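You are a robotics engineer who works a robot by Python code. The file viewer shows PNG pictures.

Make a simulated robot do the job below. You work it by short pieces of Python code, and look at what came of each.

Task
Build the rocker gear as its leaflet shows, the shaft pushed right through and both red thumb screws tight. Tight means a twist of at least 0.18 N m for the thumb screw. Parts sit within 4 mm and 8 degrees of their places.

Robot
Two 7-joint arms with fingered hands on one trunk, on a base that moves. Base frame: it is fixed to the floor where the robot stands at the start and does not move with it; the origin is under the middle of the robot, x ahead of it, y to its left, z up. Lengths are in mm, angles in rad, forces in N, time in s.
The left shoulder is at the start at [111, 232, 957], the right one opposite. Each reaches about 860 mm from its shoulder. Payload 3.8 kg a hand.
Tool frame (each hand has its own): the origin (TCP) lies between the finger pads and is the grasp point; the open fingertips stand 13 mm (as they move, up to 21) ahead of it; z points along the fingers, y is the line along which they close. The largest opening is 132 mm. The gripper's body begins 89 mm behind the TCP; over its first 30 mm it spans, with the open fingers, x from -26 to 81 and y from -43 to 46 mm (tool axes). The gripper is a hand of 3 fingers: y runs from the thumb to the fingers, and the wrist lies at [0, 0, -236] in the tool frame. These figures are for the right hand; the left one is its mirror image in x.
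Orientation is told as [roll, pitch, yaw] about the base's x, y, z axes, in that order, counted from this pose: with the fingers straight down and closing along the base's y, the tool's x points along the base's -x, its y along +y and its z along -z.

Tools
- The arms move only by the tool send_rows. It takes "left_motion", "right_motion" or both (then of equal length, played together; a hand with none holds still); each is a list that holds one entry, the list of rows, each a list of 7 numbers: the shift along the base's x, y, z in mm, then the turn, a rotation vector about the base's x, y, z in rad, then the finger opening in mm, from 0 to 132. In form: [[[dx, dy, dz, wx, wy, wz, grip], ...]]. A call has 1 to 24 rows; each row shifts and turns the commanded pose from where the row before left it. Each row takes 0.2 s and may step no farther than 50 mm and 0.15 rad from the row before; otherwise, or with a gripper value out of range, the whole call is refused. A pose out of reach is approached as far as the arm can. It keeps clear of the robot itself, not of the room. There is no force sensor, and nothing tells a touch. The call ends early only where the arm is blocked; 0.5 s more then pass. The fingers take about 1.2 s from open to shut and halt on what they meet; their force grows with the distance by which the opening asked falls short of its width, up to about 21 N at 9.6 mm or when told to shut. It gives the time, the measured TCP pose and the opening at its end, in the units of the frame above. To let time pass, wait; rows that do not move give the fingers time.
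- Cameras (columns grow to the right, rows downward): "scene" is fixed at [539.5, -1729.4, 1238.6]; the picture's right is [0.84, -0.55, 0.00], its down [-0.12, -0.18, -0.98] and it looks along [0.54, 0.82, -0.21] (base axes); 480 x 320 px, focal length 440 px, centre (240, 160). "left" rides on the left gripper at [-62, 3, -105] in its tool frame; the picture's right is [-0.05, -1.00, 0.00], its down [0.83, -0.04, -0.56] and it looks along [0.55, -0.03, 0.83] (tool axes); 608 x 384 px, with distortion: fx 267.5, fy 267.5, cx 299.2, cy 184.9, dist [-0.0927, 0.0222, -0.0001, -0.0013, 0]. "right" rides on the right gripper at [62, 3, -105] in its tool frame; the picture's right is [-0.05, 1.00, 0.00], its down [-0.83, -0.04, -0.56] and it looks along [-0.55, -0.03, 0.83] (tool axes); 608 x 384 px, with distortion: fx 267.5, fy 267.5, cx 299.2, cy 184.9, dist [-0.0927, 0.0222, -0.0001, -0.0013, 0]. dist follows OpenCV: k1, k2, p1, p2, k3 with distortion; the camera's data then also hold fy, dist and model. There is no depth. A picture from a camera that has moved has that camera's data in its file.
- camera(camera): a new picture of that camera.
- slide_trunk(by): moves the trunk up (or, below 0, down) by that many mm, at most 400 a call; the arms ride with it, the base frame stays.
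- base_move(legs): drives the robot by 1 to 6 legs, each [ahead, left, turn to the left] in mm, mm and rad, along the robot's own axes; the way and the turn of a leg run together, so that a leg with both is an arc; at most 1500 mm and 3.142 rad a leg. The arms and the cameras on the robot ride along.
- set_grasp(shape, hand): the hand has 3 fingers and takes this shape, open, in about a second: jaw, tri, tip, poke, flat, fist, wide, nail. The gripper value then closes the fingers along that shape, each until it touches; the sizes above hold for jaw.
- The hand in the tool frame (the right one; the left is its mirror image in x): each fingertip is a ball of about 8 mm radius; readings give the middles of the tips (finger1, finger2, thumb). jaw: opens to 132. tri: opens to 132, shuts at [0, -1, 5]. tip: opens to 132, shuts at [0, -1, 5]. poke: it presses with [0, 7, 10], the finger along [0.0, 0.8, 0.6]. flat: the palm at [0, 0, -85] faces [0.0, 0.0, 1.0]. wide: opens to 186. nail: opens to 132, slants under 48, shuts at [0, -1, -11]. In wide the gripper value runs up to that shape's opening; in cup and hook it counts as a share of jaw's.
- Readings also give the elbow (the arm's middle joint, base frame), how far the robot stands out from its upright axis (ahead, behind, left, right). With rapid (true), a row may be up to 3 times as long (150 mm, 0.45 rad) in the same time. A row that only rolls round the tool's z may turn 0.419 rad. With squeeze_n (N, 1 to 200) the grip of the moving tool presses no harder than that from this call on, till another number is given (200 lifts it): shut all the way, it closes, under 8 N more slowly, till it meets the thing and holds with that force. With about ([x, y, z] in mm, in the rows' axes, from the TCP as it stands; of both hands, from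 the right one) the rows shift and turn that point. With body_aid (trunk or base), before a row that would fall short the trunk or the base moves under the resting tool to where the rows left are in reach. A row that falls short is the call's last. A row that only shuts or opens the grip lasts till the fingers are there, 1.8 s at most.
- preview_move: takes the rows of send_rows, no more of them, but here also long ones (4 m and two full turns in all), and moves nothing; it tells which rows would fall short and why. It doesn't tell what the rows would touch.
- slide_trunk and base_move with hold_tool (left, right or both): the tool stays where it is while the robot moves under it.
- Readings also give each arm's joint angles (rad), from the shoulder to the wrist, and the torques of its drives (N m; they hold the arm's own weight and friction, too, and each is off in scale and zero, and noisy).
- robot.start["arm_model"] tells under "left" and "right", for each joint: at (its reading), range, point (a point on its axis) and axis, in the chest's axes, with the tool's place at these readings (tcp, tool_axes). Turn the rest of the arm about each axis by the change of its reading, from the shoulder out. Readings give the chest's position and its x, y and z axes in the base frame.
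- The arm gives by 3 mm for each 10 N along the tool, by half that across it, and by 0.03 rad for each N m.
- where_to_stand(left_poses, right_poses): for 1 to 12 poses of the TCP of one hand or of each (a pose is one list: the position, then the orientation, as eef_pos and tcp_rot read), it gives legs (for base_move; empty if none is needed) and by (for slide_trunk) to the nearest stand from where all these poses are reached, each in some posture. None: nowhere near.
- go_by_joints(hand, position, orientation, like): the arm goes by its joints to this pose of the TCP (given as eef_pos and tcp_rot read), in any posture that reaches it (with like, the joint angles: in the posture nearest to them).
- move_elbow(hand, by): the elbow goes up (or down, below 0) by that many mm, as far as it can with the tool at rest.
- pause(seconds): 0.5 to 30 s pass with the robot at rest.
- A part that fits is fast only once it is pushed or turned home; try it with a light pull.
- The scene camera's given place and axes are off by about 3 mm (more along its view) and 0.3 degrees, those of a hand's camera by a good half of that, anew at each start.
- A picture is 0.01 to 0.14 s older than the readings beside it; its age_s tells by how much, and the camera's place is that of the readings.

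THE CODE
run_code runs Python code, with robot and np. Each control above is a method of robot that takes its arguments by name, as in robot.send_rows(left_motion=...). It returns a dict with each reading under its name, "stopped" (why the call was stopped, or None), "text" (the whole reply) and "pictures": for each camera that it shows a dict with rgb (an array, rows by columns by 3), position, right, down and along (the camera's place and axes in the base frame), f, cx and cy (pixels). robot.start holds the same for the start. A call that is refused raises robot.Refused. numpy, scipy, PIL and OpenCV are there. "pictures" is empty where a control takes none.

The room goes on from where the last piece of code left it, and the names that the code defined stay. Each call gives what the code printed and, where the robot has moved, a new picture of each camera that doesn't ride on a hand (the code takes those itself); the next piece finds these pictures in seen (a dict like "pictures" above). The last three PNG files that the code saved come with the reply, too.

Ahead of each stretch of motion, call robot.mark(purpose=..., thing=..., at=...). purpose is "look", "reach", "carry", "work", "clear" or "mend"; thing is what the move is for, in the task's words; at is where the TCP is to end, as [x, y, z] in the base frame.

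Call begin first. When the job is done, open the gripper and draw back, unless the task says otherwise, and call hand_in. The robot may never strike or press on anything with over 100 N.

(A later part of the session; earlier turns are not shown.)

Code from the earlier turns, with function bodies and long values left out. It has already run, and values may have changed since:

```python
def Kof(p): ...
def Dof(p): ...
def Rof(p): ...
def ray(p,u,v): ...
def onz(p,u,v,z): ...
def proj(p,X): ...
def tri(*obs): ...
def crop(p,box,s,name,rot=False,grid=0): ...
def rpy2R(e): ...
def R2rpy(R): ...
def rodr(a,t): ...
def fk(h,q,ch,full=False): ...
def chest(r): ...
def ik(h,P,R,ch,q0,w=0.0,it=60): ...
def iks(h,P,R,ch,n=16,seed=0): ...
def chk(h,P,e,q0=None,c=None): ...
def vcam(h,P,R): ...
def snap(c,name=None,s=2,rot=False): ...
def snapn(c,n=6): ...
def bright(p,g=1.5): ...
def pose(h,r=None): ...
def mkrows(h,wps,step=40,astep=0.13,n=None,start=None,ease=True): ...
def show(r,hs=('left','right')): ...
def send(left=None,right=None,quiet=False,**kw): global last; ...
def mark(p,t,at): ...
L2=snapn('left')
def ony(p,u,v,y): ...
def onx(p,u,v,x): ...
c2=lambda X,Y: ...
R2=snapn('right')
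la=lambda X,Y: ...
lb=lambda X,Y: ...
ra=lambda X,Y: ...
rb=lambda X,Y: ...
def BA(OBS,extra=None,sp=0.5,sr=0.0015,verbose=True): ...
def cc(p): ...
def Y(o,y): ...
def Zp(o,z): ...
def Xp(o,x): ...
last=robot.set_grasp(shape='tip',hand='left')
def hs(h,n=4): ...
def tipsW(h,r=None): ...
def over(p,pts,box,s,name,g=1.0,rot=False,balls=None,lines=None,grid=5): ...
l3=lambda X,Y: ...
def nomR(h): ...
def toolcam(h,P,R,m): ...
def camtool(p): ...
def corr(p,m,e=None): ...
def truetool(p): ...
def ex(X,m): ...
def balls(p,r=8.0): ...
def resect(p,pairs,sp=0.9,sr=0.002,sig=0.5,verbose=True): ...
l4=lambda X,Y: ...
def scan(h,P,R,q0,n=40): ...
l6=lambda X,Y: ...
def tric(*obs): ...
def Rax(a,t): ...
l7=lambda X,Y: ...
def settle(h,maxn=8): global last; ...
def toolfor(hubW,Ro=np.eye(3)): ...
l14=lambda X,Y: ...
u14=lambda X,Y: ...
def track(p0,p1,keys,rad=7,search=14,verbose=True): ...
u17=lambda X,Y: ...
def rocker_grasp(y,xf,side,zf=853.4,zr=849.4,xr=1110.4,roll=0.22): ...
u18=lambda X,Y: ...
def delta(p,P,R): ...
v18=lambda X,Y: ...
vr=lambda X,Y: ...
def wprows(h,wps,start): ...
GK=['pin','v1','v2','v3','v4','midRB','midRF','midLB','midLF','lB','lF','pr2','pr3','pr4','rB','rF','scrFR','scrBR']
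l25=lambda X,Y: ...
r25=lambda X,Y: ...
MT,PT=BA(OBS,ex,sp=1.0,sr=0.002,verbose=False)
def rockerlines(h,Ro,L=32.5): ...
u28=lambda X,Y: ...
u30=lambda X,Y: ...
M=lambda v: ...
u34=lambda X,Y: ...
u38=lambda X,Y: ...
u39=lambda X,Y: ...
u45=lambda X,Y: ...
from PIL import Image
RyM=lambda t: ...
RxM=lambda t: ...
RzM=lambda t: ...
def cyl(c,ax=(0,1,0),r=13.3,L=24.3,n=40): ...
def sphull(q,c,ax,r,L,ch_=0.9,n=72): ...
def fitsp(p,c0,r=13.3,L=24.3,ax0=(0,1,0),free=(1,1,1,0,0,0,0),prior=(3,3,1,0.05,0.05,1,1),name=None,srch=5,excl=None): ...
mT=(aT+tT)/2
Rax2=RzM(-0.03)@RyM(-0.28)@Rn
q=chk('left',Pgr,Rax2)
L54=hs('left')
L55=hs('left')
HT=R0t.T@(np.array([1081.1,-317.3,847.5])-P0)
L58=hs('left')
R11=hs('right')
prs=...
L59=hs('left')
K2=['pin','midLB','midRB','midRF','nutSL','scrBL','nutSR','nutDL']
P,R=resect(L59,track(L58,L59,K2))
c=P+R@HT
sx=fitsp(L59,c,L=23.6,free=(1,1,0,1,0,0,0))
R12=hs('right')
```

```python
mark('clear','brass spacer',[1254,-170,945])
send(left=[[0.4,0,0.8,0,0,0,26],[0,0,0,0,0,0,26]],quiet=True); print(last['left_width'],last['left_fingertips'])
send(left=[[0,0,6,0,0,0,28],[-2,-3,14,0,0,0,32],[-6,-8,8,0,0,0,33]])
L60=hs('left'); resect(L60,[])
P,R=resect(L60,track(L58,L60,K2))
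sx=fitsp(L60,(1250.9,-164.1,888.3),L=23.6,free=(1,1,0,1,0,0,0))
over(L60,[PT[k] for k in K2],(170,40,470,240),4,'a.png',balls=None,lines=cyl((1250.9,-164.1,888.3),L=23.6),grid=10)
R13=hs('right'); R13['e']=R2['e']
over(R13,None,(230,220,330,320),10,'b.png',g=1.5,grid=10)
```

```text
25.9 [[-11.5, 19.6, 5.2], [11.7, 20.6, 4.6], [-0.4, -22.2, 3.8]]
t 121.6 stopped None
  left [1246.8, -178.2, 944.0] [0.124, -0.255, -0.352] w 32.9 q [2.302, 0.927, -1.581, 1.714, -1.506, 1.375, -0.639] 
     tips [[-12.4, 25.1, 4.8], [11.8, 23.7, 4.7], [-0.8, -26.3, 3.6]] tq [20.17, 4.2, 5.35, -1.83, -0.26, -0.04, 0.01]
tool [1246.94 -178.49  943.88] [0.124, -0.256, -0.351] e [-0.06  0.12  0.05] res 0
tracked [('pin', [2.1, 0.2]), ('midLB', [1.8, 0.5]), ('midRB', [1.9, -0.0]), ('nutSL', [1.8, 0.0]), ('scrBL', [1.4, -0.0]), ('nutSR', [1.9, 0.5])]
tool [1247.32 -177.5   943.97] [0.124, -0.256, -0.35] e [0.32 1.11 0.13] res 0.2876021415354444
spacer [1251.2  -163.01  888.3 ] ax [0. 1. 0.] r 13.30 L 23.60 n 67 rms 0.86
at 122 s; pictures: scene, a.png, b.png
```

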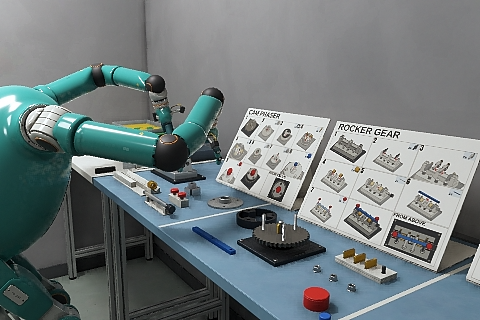

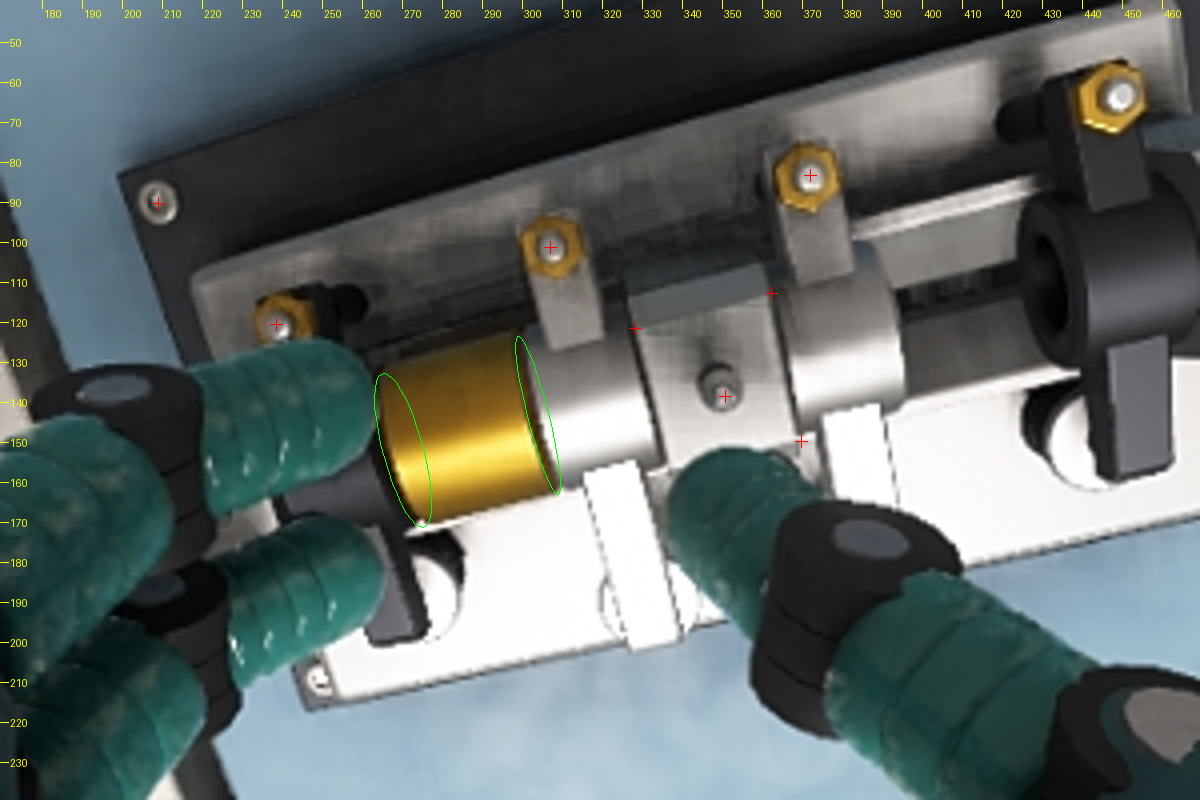

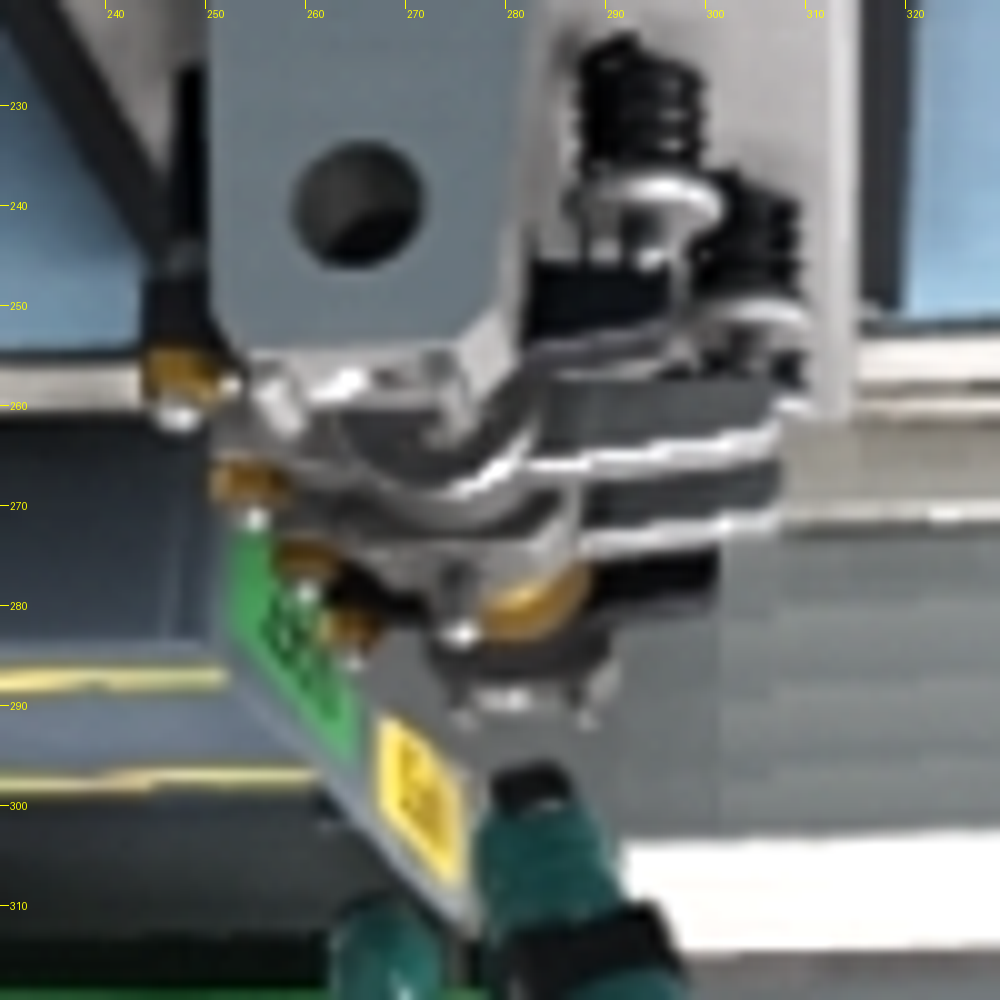

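```python
R13=hs('right',8); R13['e']=R2['e']
over(R13,None,(440,0,608,140),7,'a.png',g=1.3,grid=10)
Sx=snapn('scene',8)
crop(Sx,(105,160,225,240),10,'b.png',grid=10)
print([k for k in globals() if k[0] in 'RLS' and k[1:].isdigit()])
Image.fromarray(L2['rgb']).resize((1216,768),Image.LANCZOS).save('c.png')
```

```text
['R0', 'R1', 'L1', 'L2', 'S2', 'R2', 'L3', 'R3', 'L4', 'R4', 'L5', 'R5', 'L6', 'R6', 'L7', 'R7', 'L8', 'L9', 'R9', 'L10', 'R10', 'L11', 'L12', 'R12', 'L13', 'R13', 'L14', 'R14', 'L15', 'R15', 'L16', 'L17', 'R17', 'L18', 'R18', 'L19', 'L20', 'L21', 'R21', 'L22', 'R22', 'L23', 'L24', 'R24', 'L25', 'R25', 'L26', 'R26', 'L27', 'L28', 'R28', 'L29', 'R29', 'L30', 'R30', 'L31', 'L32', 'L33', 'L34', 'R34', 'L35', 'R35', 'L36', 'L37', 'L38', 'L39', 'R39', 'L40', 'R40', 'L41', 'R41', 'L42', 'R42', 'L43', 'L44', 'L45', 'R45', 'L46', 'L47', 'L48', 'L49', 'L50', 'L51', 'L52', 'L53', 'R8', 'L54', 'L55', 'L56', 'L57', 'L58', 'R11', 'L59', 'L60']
at 122 s; pictures: a.png, b.png, c.png
```

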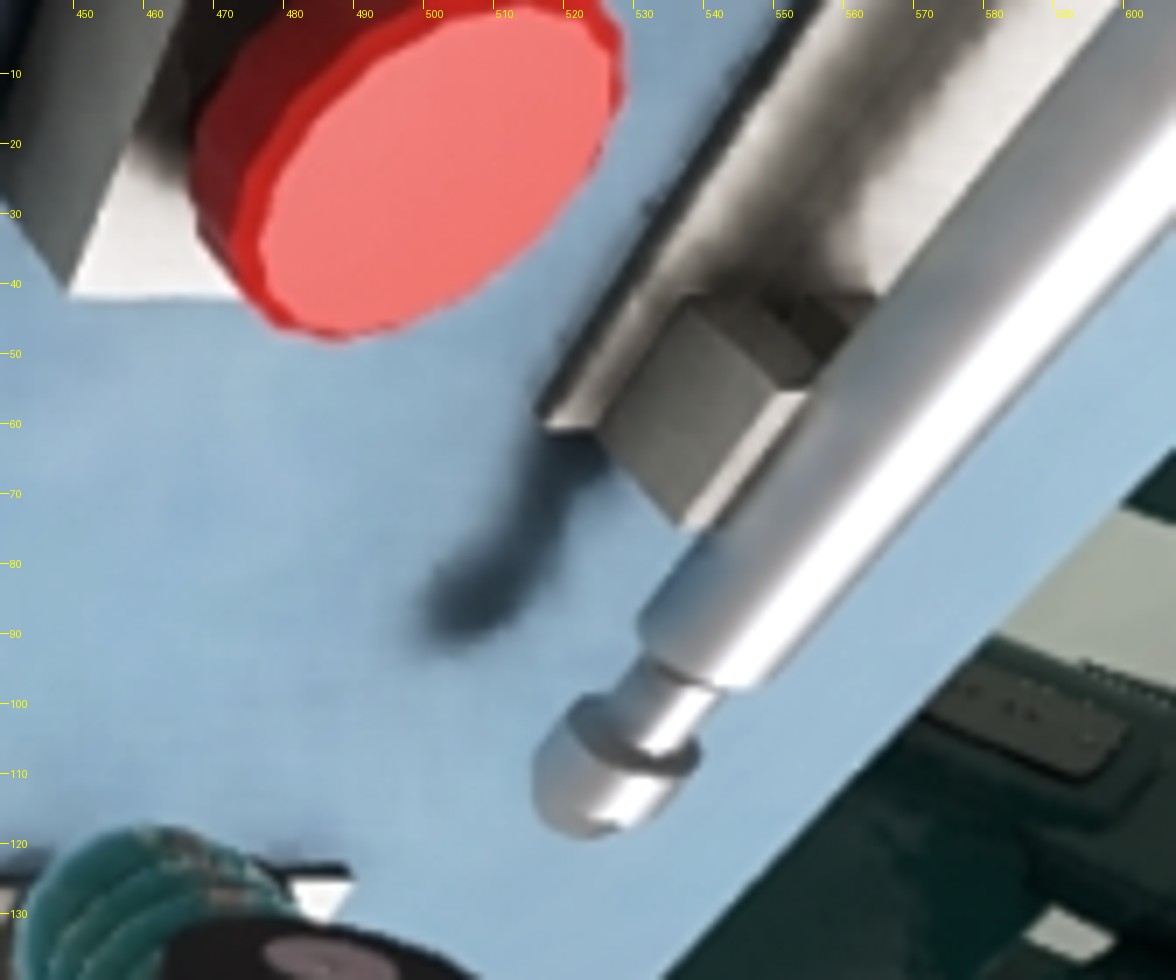

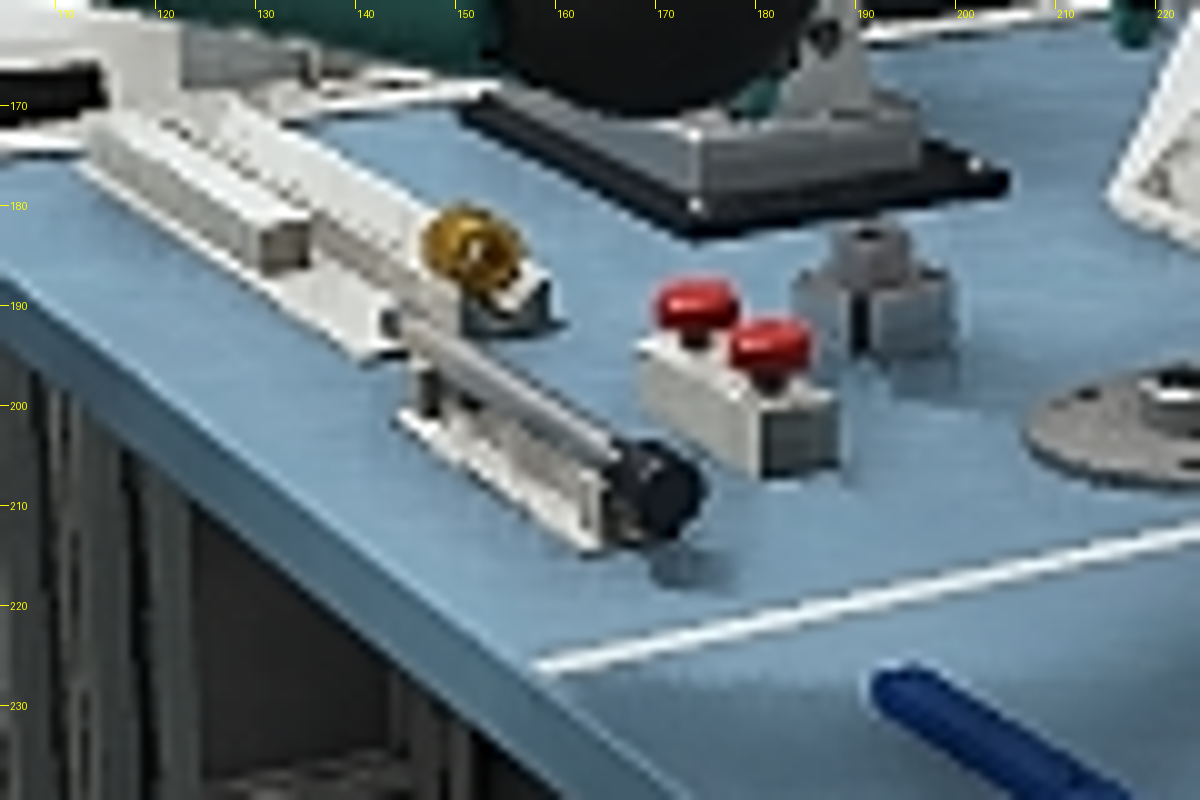

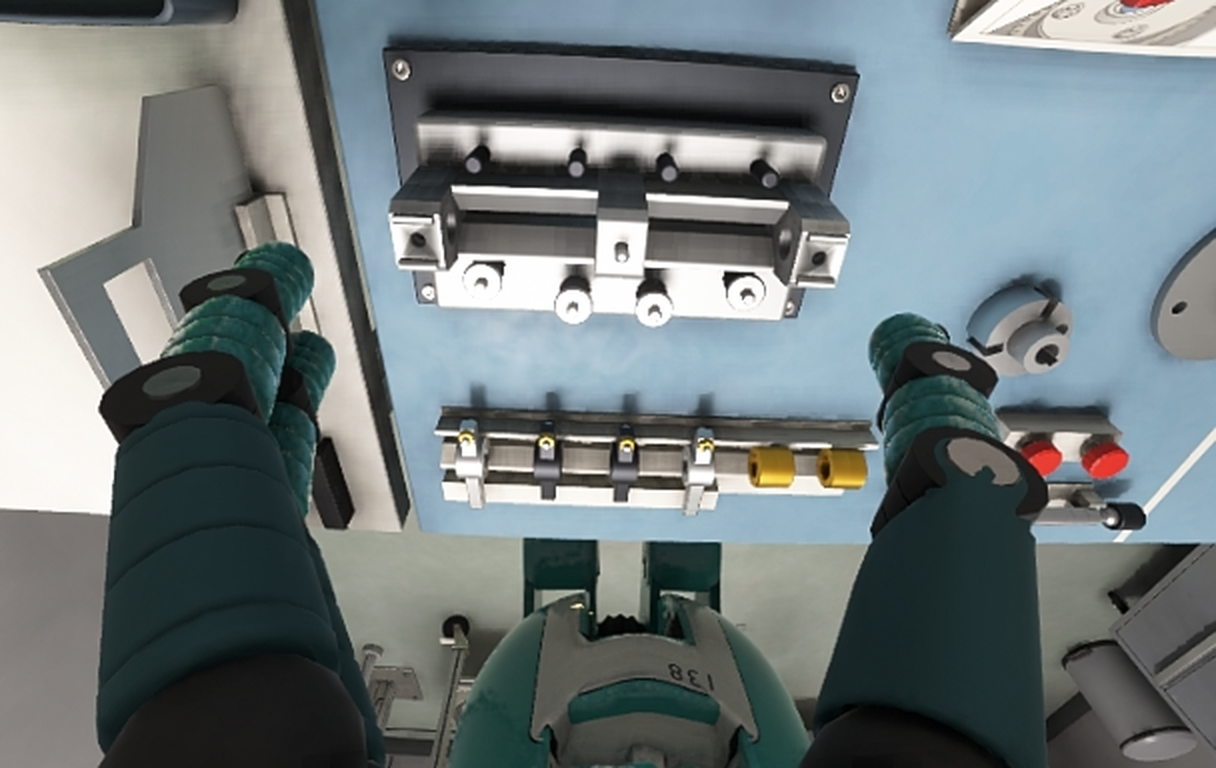

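```python
over(L2,None,(500,200,590,280),12,'a.png',g=1.2,grid=10)
Image.fromarray(L60['rgb']).resize((1216,768),Image.LANCZOS).save('b.png')
Image.fromarray(L54['rgb']).resize((1216,768),Image.LANCZOS).save('c.png')
qR=np.array(last['right_joint angles']); ch=chest(last)
for P_ in [(1130,-510,920),(1030,-545,900),(1030,-545,852),(1100,-490,900),(1200,-440,895),(1251,-420,893),(1251,-330,893)]:
    q=chk('right',P_,[0,0,np.pi/2],qR if P_[0]==1130 else q)
```

```text
right [1130 -510  920] [ 1.96  1.52 -1.3   2.09  1.81 -1.54 -2.11] err 0.0 margin 0.42 [ 952.61 -750.79 1158.6 ]
right [1030 -545  900] [ 1.55  1.81 -0.93  2.44  1.83 -1.47 -2.06] err 0.0 margin 0.07 [ 863.99 -792.81 1158.34]
right [1030 -545  852] [ 1.33  1.76 -0.86  2.46  1.67 -1.4  -2.03] err 0.0 margin 0.06 [ 872.88 -795.13 1135.26]
right [1100 -490  900] [ 1.93  1.52 -1.3   2.22  1.78 -1.49 -1.98] err 0.0 margin 0.29 [ 954.62 -750.82 1153.4 ]
right [1200 -440  895] [ 2.01  1.21 -1.4   1.81  1.75 -1.51 -2.09] err 0.0 margin 0.50 [1027.36 -683.83 1145.31]
right [1251 -420  893] [ 2.02  1.06 -1.4   1.56  1.74 -1.53 -2.19] err 0.0 margin 0.48 [1054.28 -645.12 1137.82]
right [1251 -330  893] [ 2.08  0.84 -1.42  1.45  1.74 -1.53 -2.07] err 0.0 margin 0.48 [1082.51 -576.99 1137.09]
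at 122 s; pictures: a.png, b.png, c.png
```

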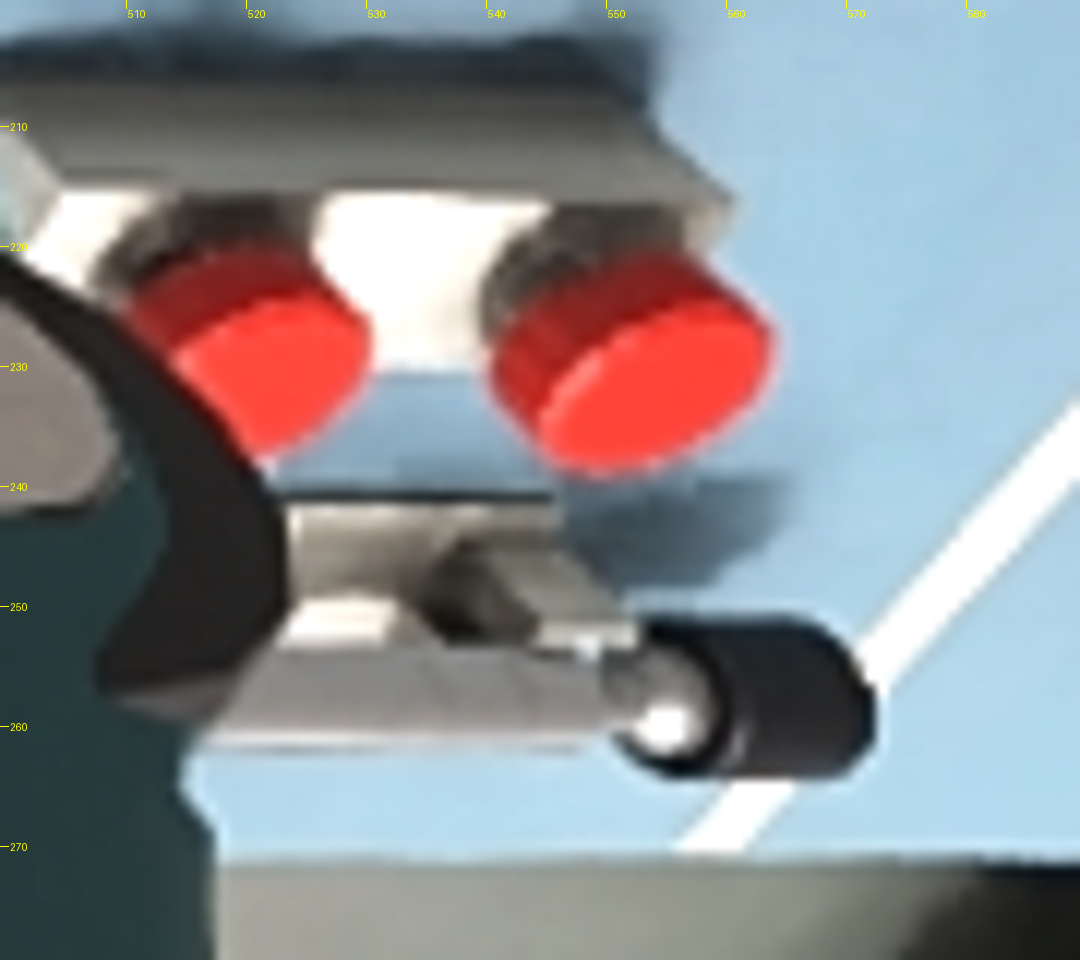

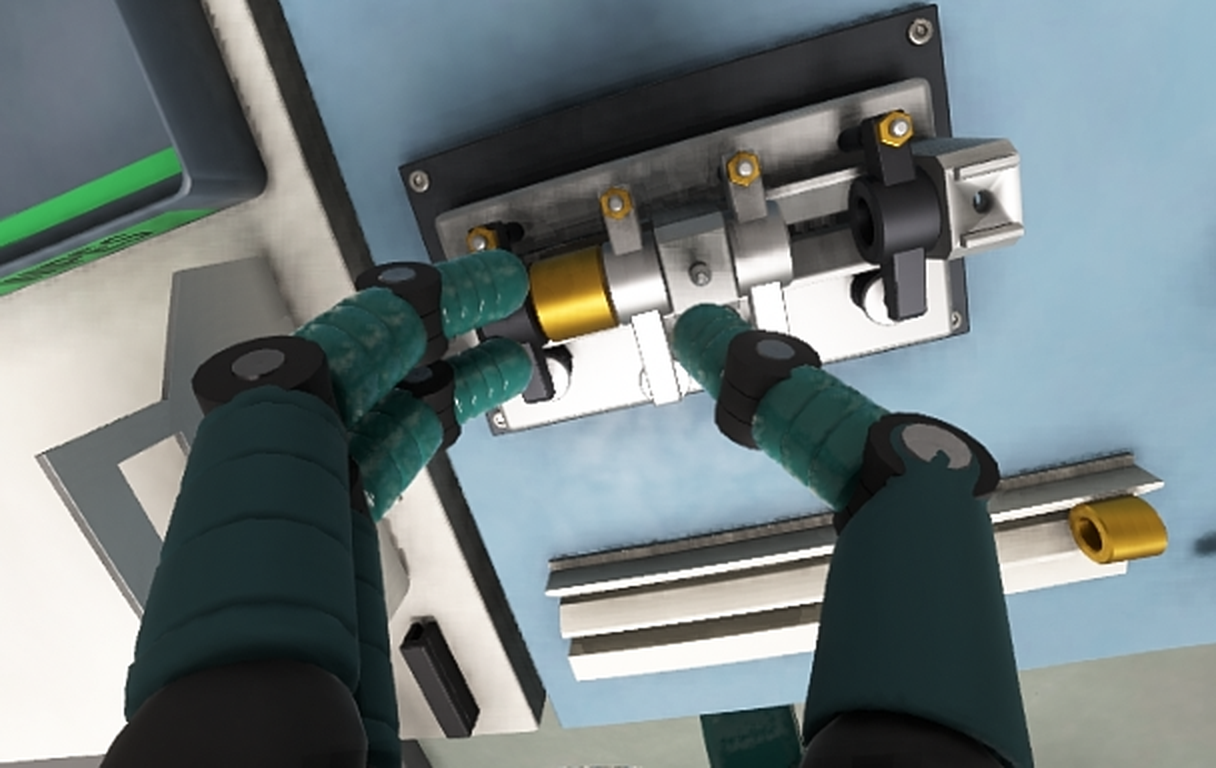

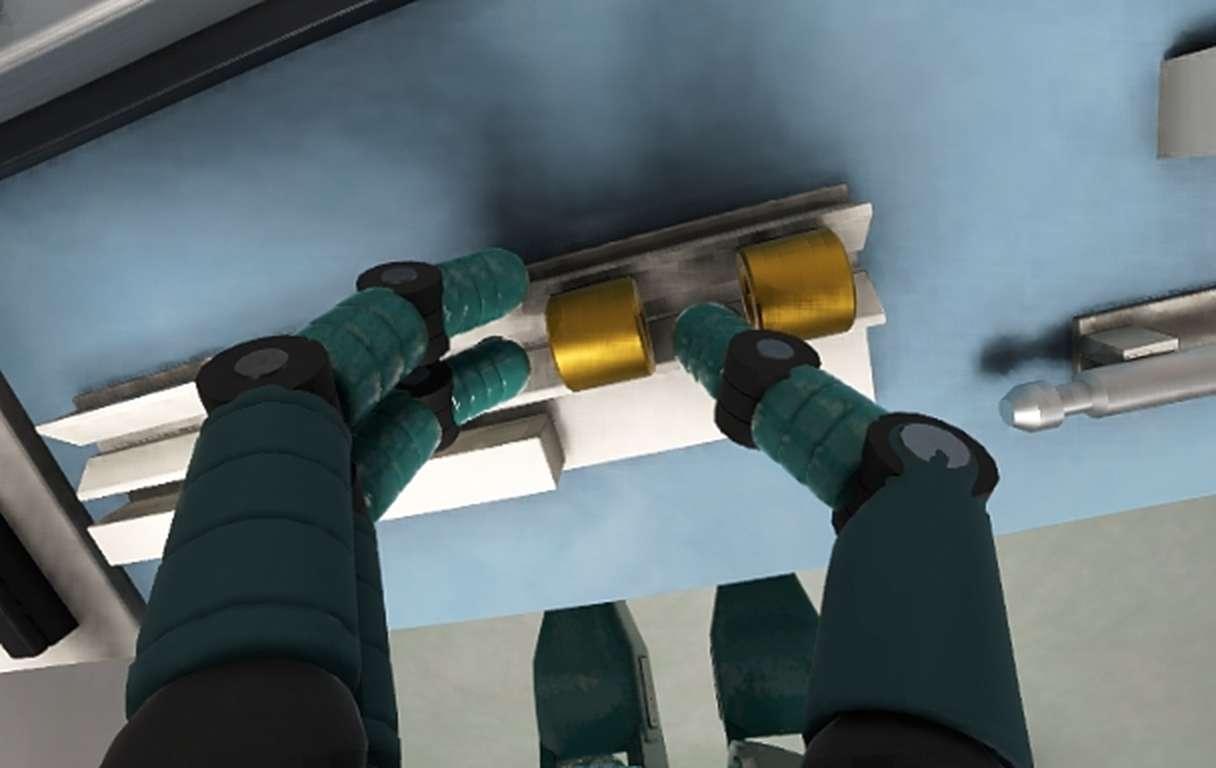

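```python
sh=tric((L54,546.5,197),(R13,539.8,92.5)); print('step',sh)
zs=sh[0][2]
print('tip',Zp((L54,504,203.5),zs),'knob face',Zp((L2,556.3,257.8),zs),'knob end',Zp((L2,567.5,257.8),zs),'scene knob end',onz(Sx,171,208.5,zs))
qR=np.array(last['right_joint angles'])
Rsh=RyM(0.25)@rpy2R([0,0,np.pi/2])
for P_ in [(1130,-510,920),(1030,-540,905),(1030,-540,852)]:
    q=chk('right',P_,Rsh,qR if P_[0]==1130 else q)
c2=np.array([1080.3,-370.0,847.5]); Pgr=c2+[0,0,10.5]-Rax2@mT
rl=mkrows('left',[((1200,-230,948),None,33),((1105,-350,915),Rax2,33),(Pgr+[0,0,24],Rax2,33,22),(Pgr+[0,0,7],Rax2,33,12)],start=truetool(L60),step=40)
rr=mkrows('right',[((1120,-515,925),None,90),((1031,-540,905),Rsh,50)],start=truetool(R13),step=40)
print(len(rl),len(rr)); n=max(len(rl),len(rr)); rr=rr+[[0]*6+[50]]*(n-len(rr)); rl=rl+[[0]*6+[33]]*(n-len(rl))
rr=mkrows('right',[((1120,-515,925),RyM(0.12)@rpy2R([0,-0.2,np.pi/2]),90),((1031,-540,905),Rsh,50)],start=truetool(R13),step=40); rr=rr+[[0]*6+[50]]*(n-len(rr))
print(np.round(rr,2))
pv=robot.preview_move(left_motion=[rl],right_motion=[rr]); print(pv['text'][:700])
```

```text
step (array([1031.61, -449.01,  845.92]), [1.3, 1.3])
tip [1031.85 -425.86  845.92] knob face [1030.21 -621.16  845.92] knob end [1030.28 -641.85  845.92] scene knob end [1023.12 -640.57  845.92]
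right [1130 -510  920] [ 2.01  1.41 -1.4   1.86  1.98 -1.68 -2.22] err 0.0 margin 0.33 [ 983.27 -727.44 1157.13]
right [1030 -540  905] [ 1.83  1.68 -1.25  2.25  1.99 -1.61 -2.13] err 0.0 margin 0.26 [ 907.53 -777.16 1155.64]
right [1030 -540  852] [ 1.69  1.64 -1.26  2.26  1.87 -1.51 -2.13] err 0.0 margin 0.25 [ 915.45 -777.77 1135.6 ]
10 8
[[-20.3  -10.21   0.26  -0.05   0.03   0.   122.13]
 [-33.83 -17.02   0.43  -0.08   0.05   0.01 105.68]
 [-33.92 -16.69   0.03  -0.08   0.05   0.01  89.25]
 [-35.64 -10.01  -8.01  -0.08   0.05   0.01  73.23]
 [-35.64 -10.01  -8.01  -0.08   0.05   0.01  57.21]
 [-16.04  -4.51  -3.6   -0.04   0.02   0.01  50.  ]
 [  0.     0.     0.     0.     0.     0.    50.  ]
 [  0.     0.     0.     0.     0.     0.    50.  ]
 [  0.     0.     0.     0.     0.     0.    50.  ]
 [  0.     0.     0.     0.     0.     0.    50.  ]]
every row is in reach
left fingertips at the last pose, as now bent (base frame): [[1103.0, -354.0, 874.0], [1081.0, -347.0, 868.0], [1076.0, -398.0, 867.0]]
right fingertips at the last pose, as now bent (base frame): [[957.0, -550.0, 920.0], [957.0, -526.0, 920.0], [1102.0, -538.0, 883.0]]
at 122 s; pictures: scene
```

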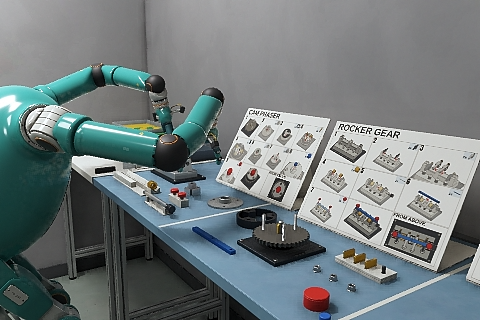

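```python
mark('reach','brass spacer',(Pgr+[0,0,7]).round().tolist())
send(left=rl,right=rr)
L61=hs('left'); resect(L61,[])
s1=fitsp(L61,(1080,-370,847.5),L=23.6,free=(1,1,0,0,0,0,0))
over(L61,[PT[k] for k in ['ledgeC','ledgeD','railRR']],(150,40,450,260),4,'a.png',balls=balls(L61),lines=cyl(s1[0],L=23.6),grid=10)
bb=balls(L61); print([b[0].round(1) for b in bb],'mid-rel',(bb[1][0]+bb[2][0])/2-s1[0])
R14=hs('right'); resect(R14,[])
over(R14,[(1031.6,-449,845.9),(1031.8,-425.9,845.9)],(0,0,608,384),2,'b.png',g=1.2,balls=balls(R14)+balls(L61),grid=20)
```

```text
t 124.1 stopped None
  left [1082.7, -374.2, 872.6] [0.12, -0.253, -0.338] w 32.9 q [2.389, 0.363, -1.585, 1.782, -1.548, 1.356, 0.017] 
     tips [[-12.4, 25.1, 4.8], [11.8, 23.7, 4.7], [-0.8, -26.3, 3.6]] tq [18.45, 8.17, 4.59, -0.9, -0.23, 0.18, 0.07]
  right [1032.1, -541.2, 907.6] [0.251, 0.003, 1.567] w 49.2 q [1.314, 1.552, -0.585, 2.224, 1.958, -1.829, -2.04] 
     tips [[12.1, 32.0, 5.4], [-12.0, 33.2, 5.4], [0.2, -32.8, 3.7]] tq [7.98, 11.6, 8.05, -0.59, 0.18, -0.14, -0.01]
tool [1084.11 -373.11  872.12] [0.118, -0.255, -0.337] e [-0.58 -0.45  0.2 ] res 0
spacer [1080.38 -369.82  847.5 ] ax [0. 1. 0.] r 13.30 L 23.60 n 84 rms 0.80
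[array([1104.3, -353.2,  873.5]), array([1081.7, -346.8,  867.3]), array([1077.9, -398.2,  865.9])] mid-rel [-0.54 -2.65 19.09]
tool [1031.17 -541.18  907.39] [0.252, 0.002, 1.567] e [ 0.38 -0.01  0.09] res 0
at 124 s; pictures: scene, a.png, b.png
```

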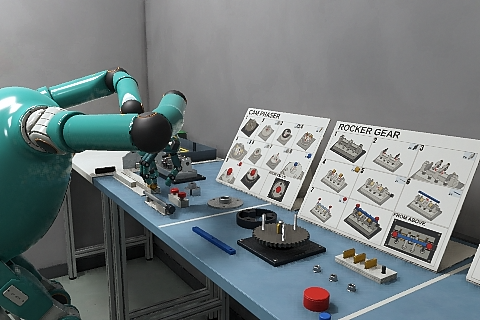

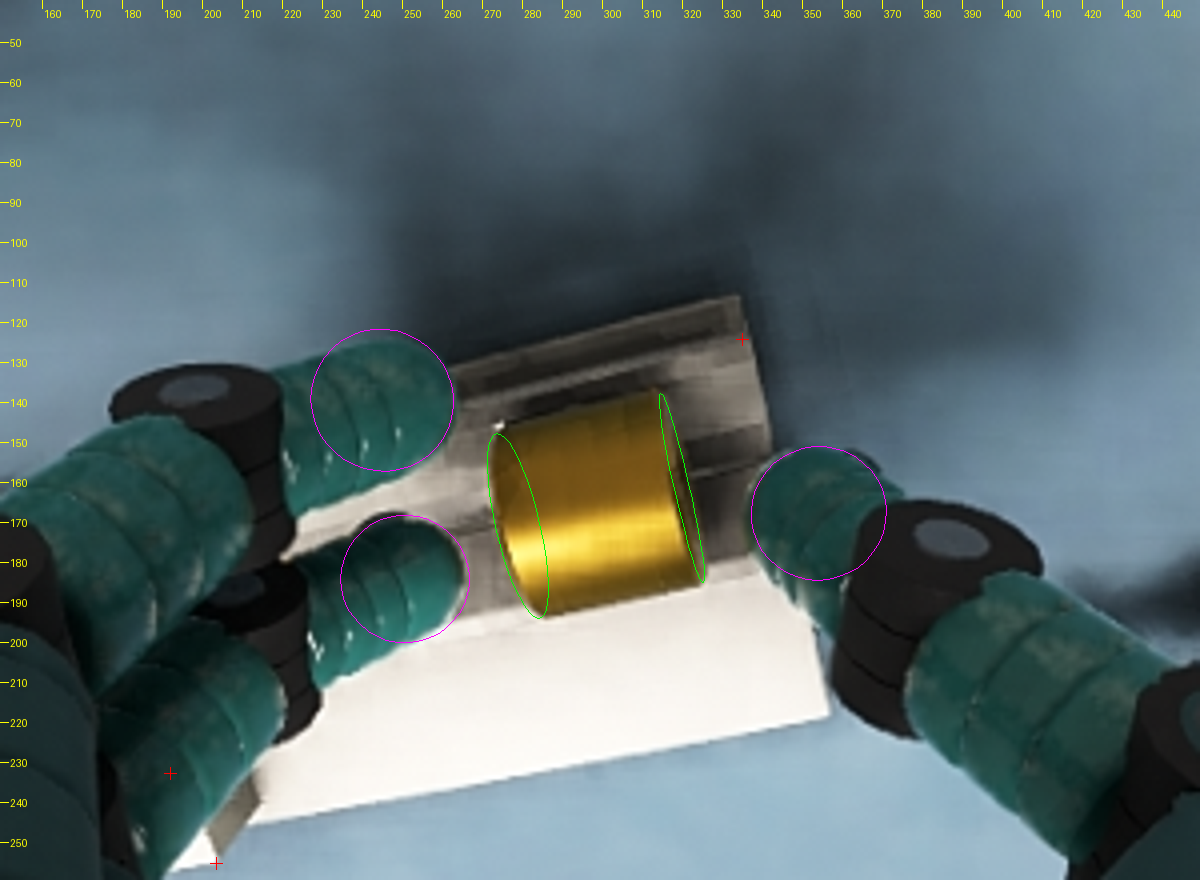

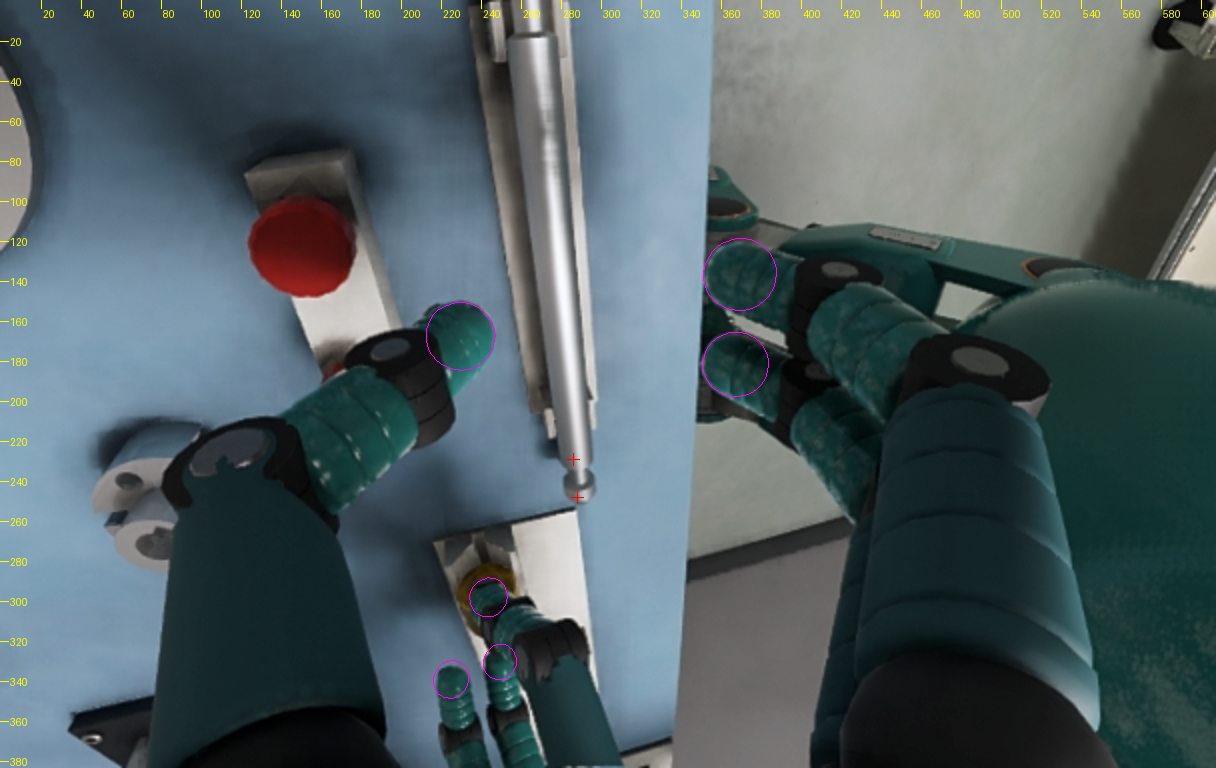

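```python
mark('reach','brass spacer',[1084,-372,864])
send(left=[[0.2,0.9,-6,0,0,0,30],[0,0,-2.4,0,0,0,28]],quiet=True)
L62=hs('left'); resect(L62,[]); s0=fitsp(L62,(1080.4,-370,847.5),L=23.6,free=(1,1,0,0,0,0,0)); P,R=truetool(L62); mid=P+R@mT; print('mid-rel',mid-s0[0])
P,R=truetool(L55); print('before',P+R@mT-np.array([1081.15,-317.47,847.5]))
if abs(mid[0]-s0[0][0])<1.6 and abs(mid[2]-857.8)<1.5:
    send(left=[[0,0,0,0,0,0,0]],squeeze_n=5); settle('left')
L63=hs('left'); resect(L63,[])
s1=fitsp(L63,s0[0],L=23.6,free=(1,1,0,1,0,0,0))
over(L63,None,(200,80,400,240),6,'a.png',balls=balls(L63),lines=cyl(s1[0],s1[1],L=23.6),grid=10)
print([(b[0]-s1[0]).round(1) for b in balls(L63)])
```

```text
tool [1084.8  -371.78  864.31] [0.118, -0.256, -0.338] e [-0.58  0.07  0.24] res 0
spacer [1080.48 -369.35  847.5 ] ax [0. 1. 0.] r 13.30 L 23.60 n 91 rms 0.88
mid-rel [ 0.06 -0.47 10.96]
before [ 0.44 -1.12 10.62]
t 126.0 stopped None
  left [1083.4, -371.6, 865.1] [0.118, -0.254, -0.338] w 17.8 q [2.375, 0.36, -1.597, 1.787, -1.567, 1.346, 0.026] 
     tips [[-12.5, 8.4, 5.1], [11.7, 20.1, 4.4], [0.2, -20.1, 4.1]] tq [18.47, 7.98, 4.92, -1.44, -0.32, 0.16, 0.11]
    126.6 14.3 [[-11.9, 4.9, 5.2], [12.1, 19.5, 5.0], [0.5, -17.6, 3.8]]
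    127.1 15.4 [[-12.0, 1.4, 3.5], [12.1, 19.5, 5.0], [-0.2, -17.4, 2.7]]
    127.6 15.4 [[-12.0, 1.4, 3.5], [12.1, 19.5, 5.0], [-0.2, -17.4, 2.7]]
tool [1084.69 -371.82  864.35] [0.118, -0.256, -0.338] e [-0.57  0.09  0.27] res 0
spacer [1080.36 -369.    847.5 ] ax [0. 1. 0.] r 13.30 L 23.60 n 35 rms 0.49
[array([16.7, -5.2, 16.7]), array([ 0.5, 19.7, 11.2]), array([  0. , -19.3,  12.3])]
at 128 s; pictures: scene, a.png
```

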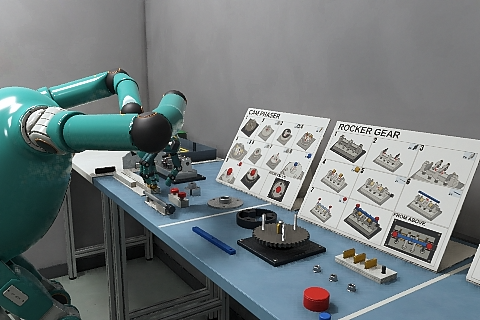

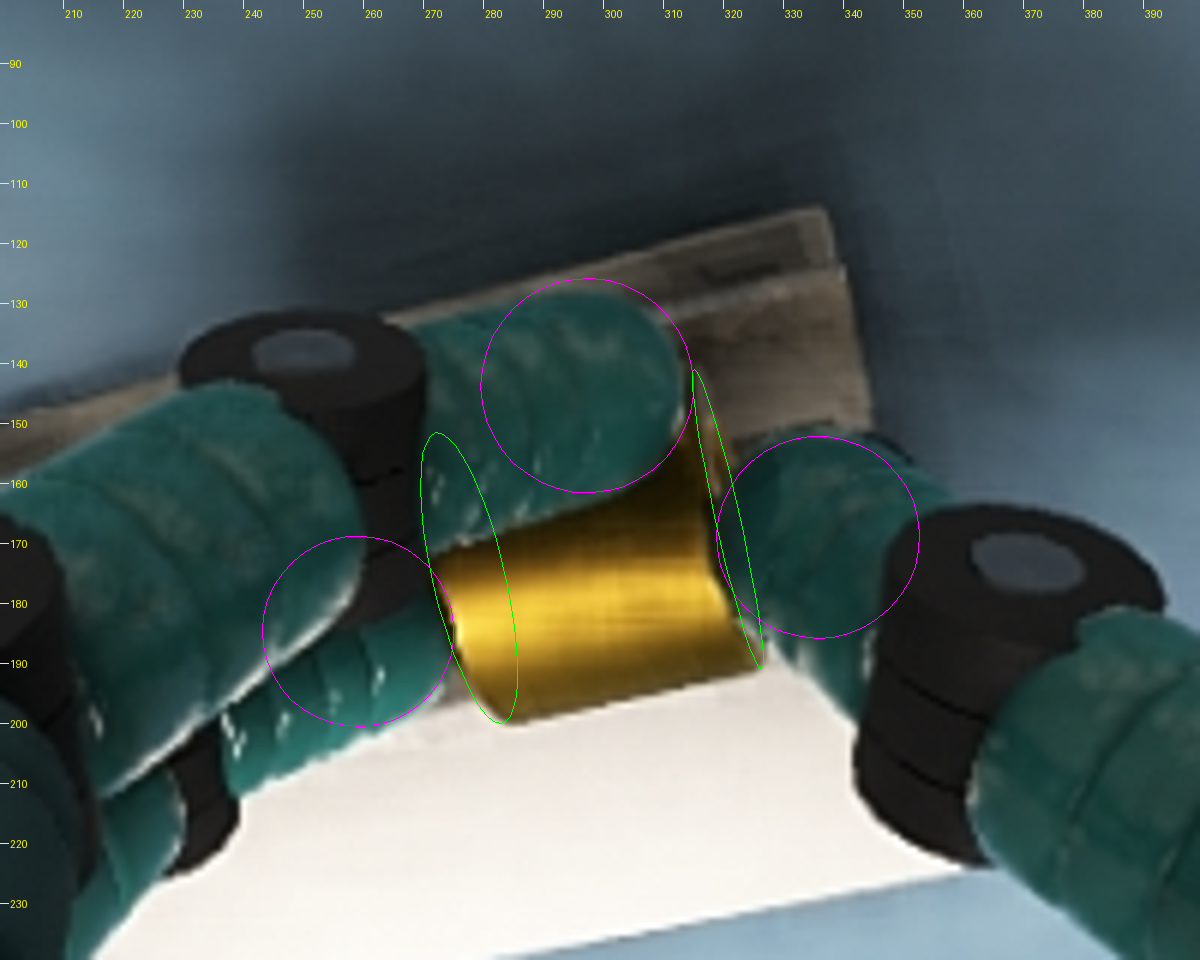

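```python
P0,R0t=truetool(L63)
HT=R0t.T@(np.array([1080.4,-369.2,847.5])-P0); RT=R0t.T.copy(); print('HT',HT)
Pg,Rg=toolfor([1250.3,-246.2,888.3+31]); print(Pg,R2rpy(Rg))
mark('carry','brass spacer',Pg.round().tolist())
send(left=[[0,0,4,0,0,0,0],[0,0,8,0,0,0,0],[0,0,8,0,0,0,0]],quiet=True); print(last['left_width'],last['left_fingertips'])
L64=hs('left',2); resect(L64,[]); P,R=truetool(L64); sx=fitsp(L64,P+R@HT,L=23.6,free=(1,1,0,1,0,0,0)); print(sx[0]-(P+R@HT))
ft=np.array(last['left_fingertips'])
if ft[1,1]-ft[2,1]>34.5 and np.linalg.norm(sx[0]-(P+R@HT))<2.5:
    rows=mkrows('left',[((1105,-352,918),None,0,28),((1200,-265,943),Rg,0),((1236,-250,943),Rg,0,22),(Pg,Rg,0,12)],start=(P,R),step=35)
    send(left=rows)
L65=hs('left'); resect(L65,[])
K3=['pin','midLB','midRB','midLF','nutSL','nutSR','nutDR','scrBR','rB','holeR','nutDL']
P,R=resect(L65,track(L60,L65,K3)); c=P+R@HT; print('pred',c)
sx=fitsp(L65,c,L=23.6,free=(1,1,0,1,0,0,0))
over(L65,[PT[k] for k in K3],(170,60,430,240),4.6,'a.png',lines=cyl(sx[0],L=23.6),grid=10)
```

```text
HT [ 9.02 -0.74 15.07]
[1254.59 -248.82  936.15] [ 0.12 -0.26 -0.34]
6.1 [[-11.9, 4.7, 4.7], [12.1, 14.2, 5.5], [0.2, -14.3, 3.8]]
tool [1083.71 -372.1   882.04] [0.118, -0.254, -0.338] e [-0.42 -0.33  0.69] res 0
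spacer [1082.07 -371.8   865.19] ax [0.02 1.   0.  ] r 13.30 L 23.60 n 7 rms 0.77
[ 2.68 -2.32  0.  ]
tool [1083.71 -372.1   882.04] [0.118, -0.254, -0.338] e [-0.42 -0.33  0.69] res 0
tracked []
tool [1083.71 -372.1   882.04] [0.118, -0.254, -0.338] e [-0.42 -0.33  0.69] res 0
pred [1079.39 -369.48  865.19]
spacer [1080.06 -372.02  865.19] ax [0.01 1.   0.  ] r 13.30 L 23.60 n 7 rms 0.76
at 129 s; pictures: scene, a.png
```

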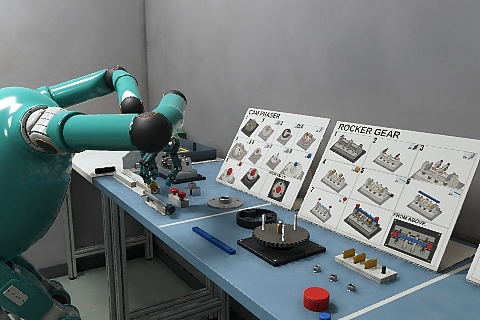

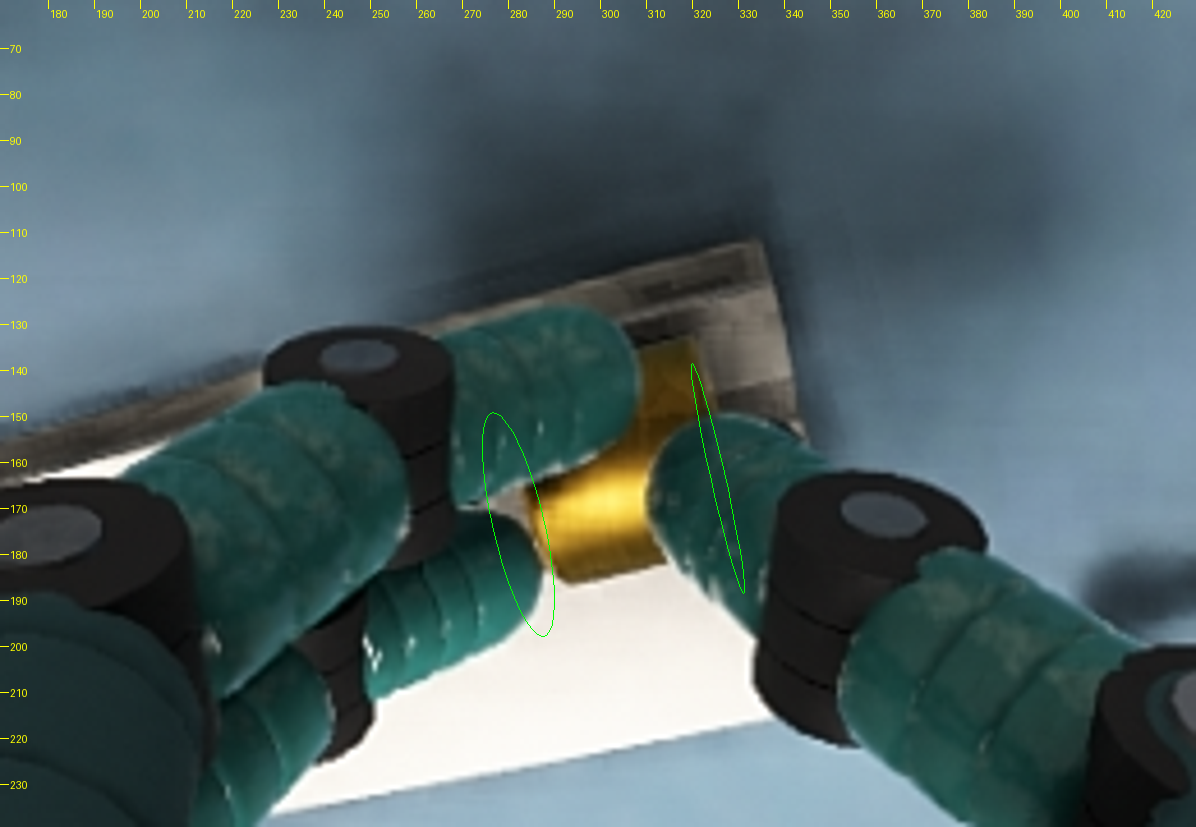

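```python
s1=fitsp(L65,(1080.4,-372.5,847.5),L=23.6,free=(1,1,0,0,0,0,0),name='a.png')
R15=hs('right'); resect(R15,[])
over(R15,None,(200,255,300,355),10,'b.png',g=1.6,balls=balls(L65),lines=cyl(s1[0],L=23.6),grid=10)
P,R=truetool(L65); print(P+R@mT-s1[0])
```

```text
spacer [1080.14 -371.46  847.5 ] ax [0. 1. 0.] r 13.30 L 23.60 n 31 rms 0.78
tool [1031.28 -541.18  907.39] [0.252, 0.003, 1.567] e [ 0.38 -0.01  0.09] res 0
[-0.71  1.31 28.69]
at 129 s; pictures: a.png, b.png
```

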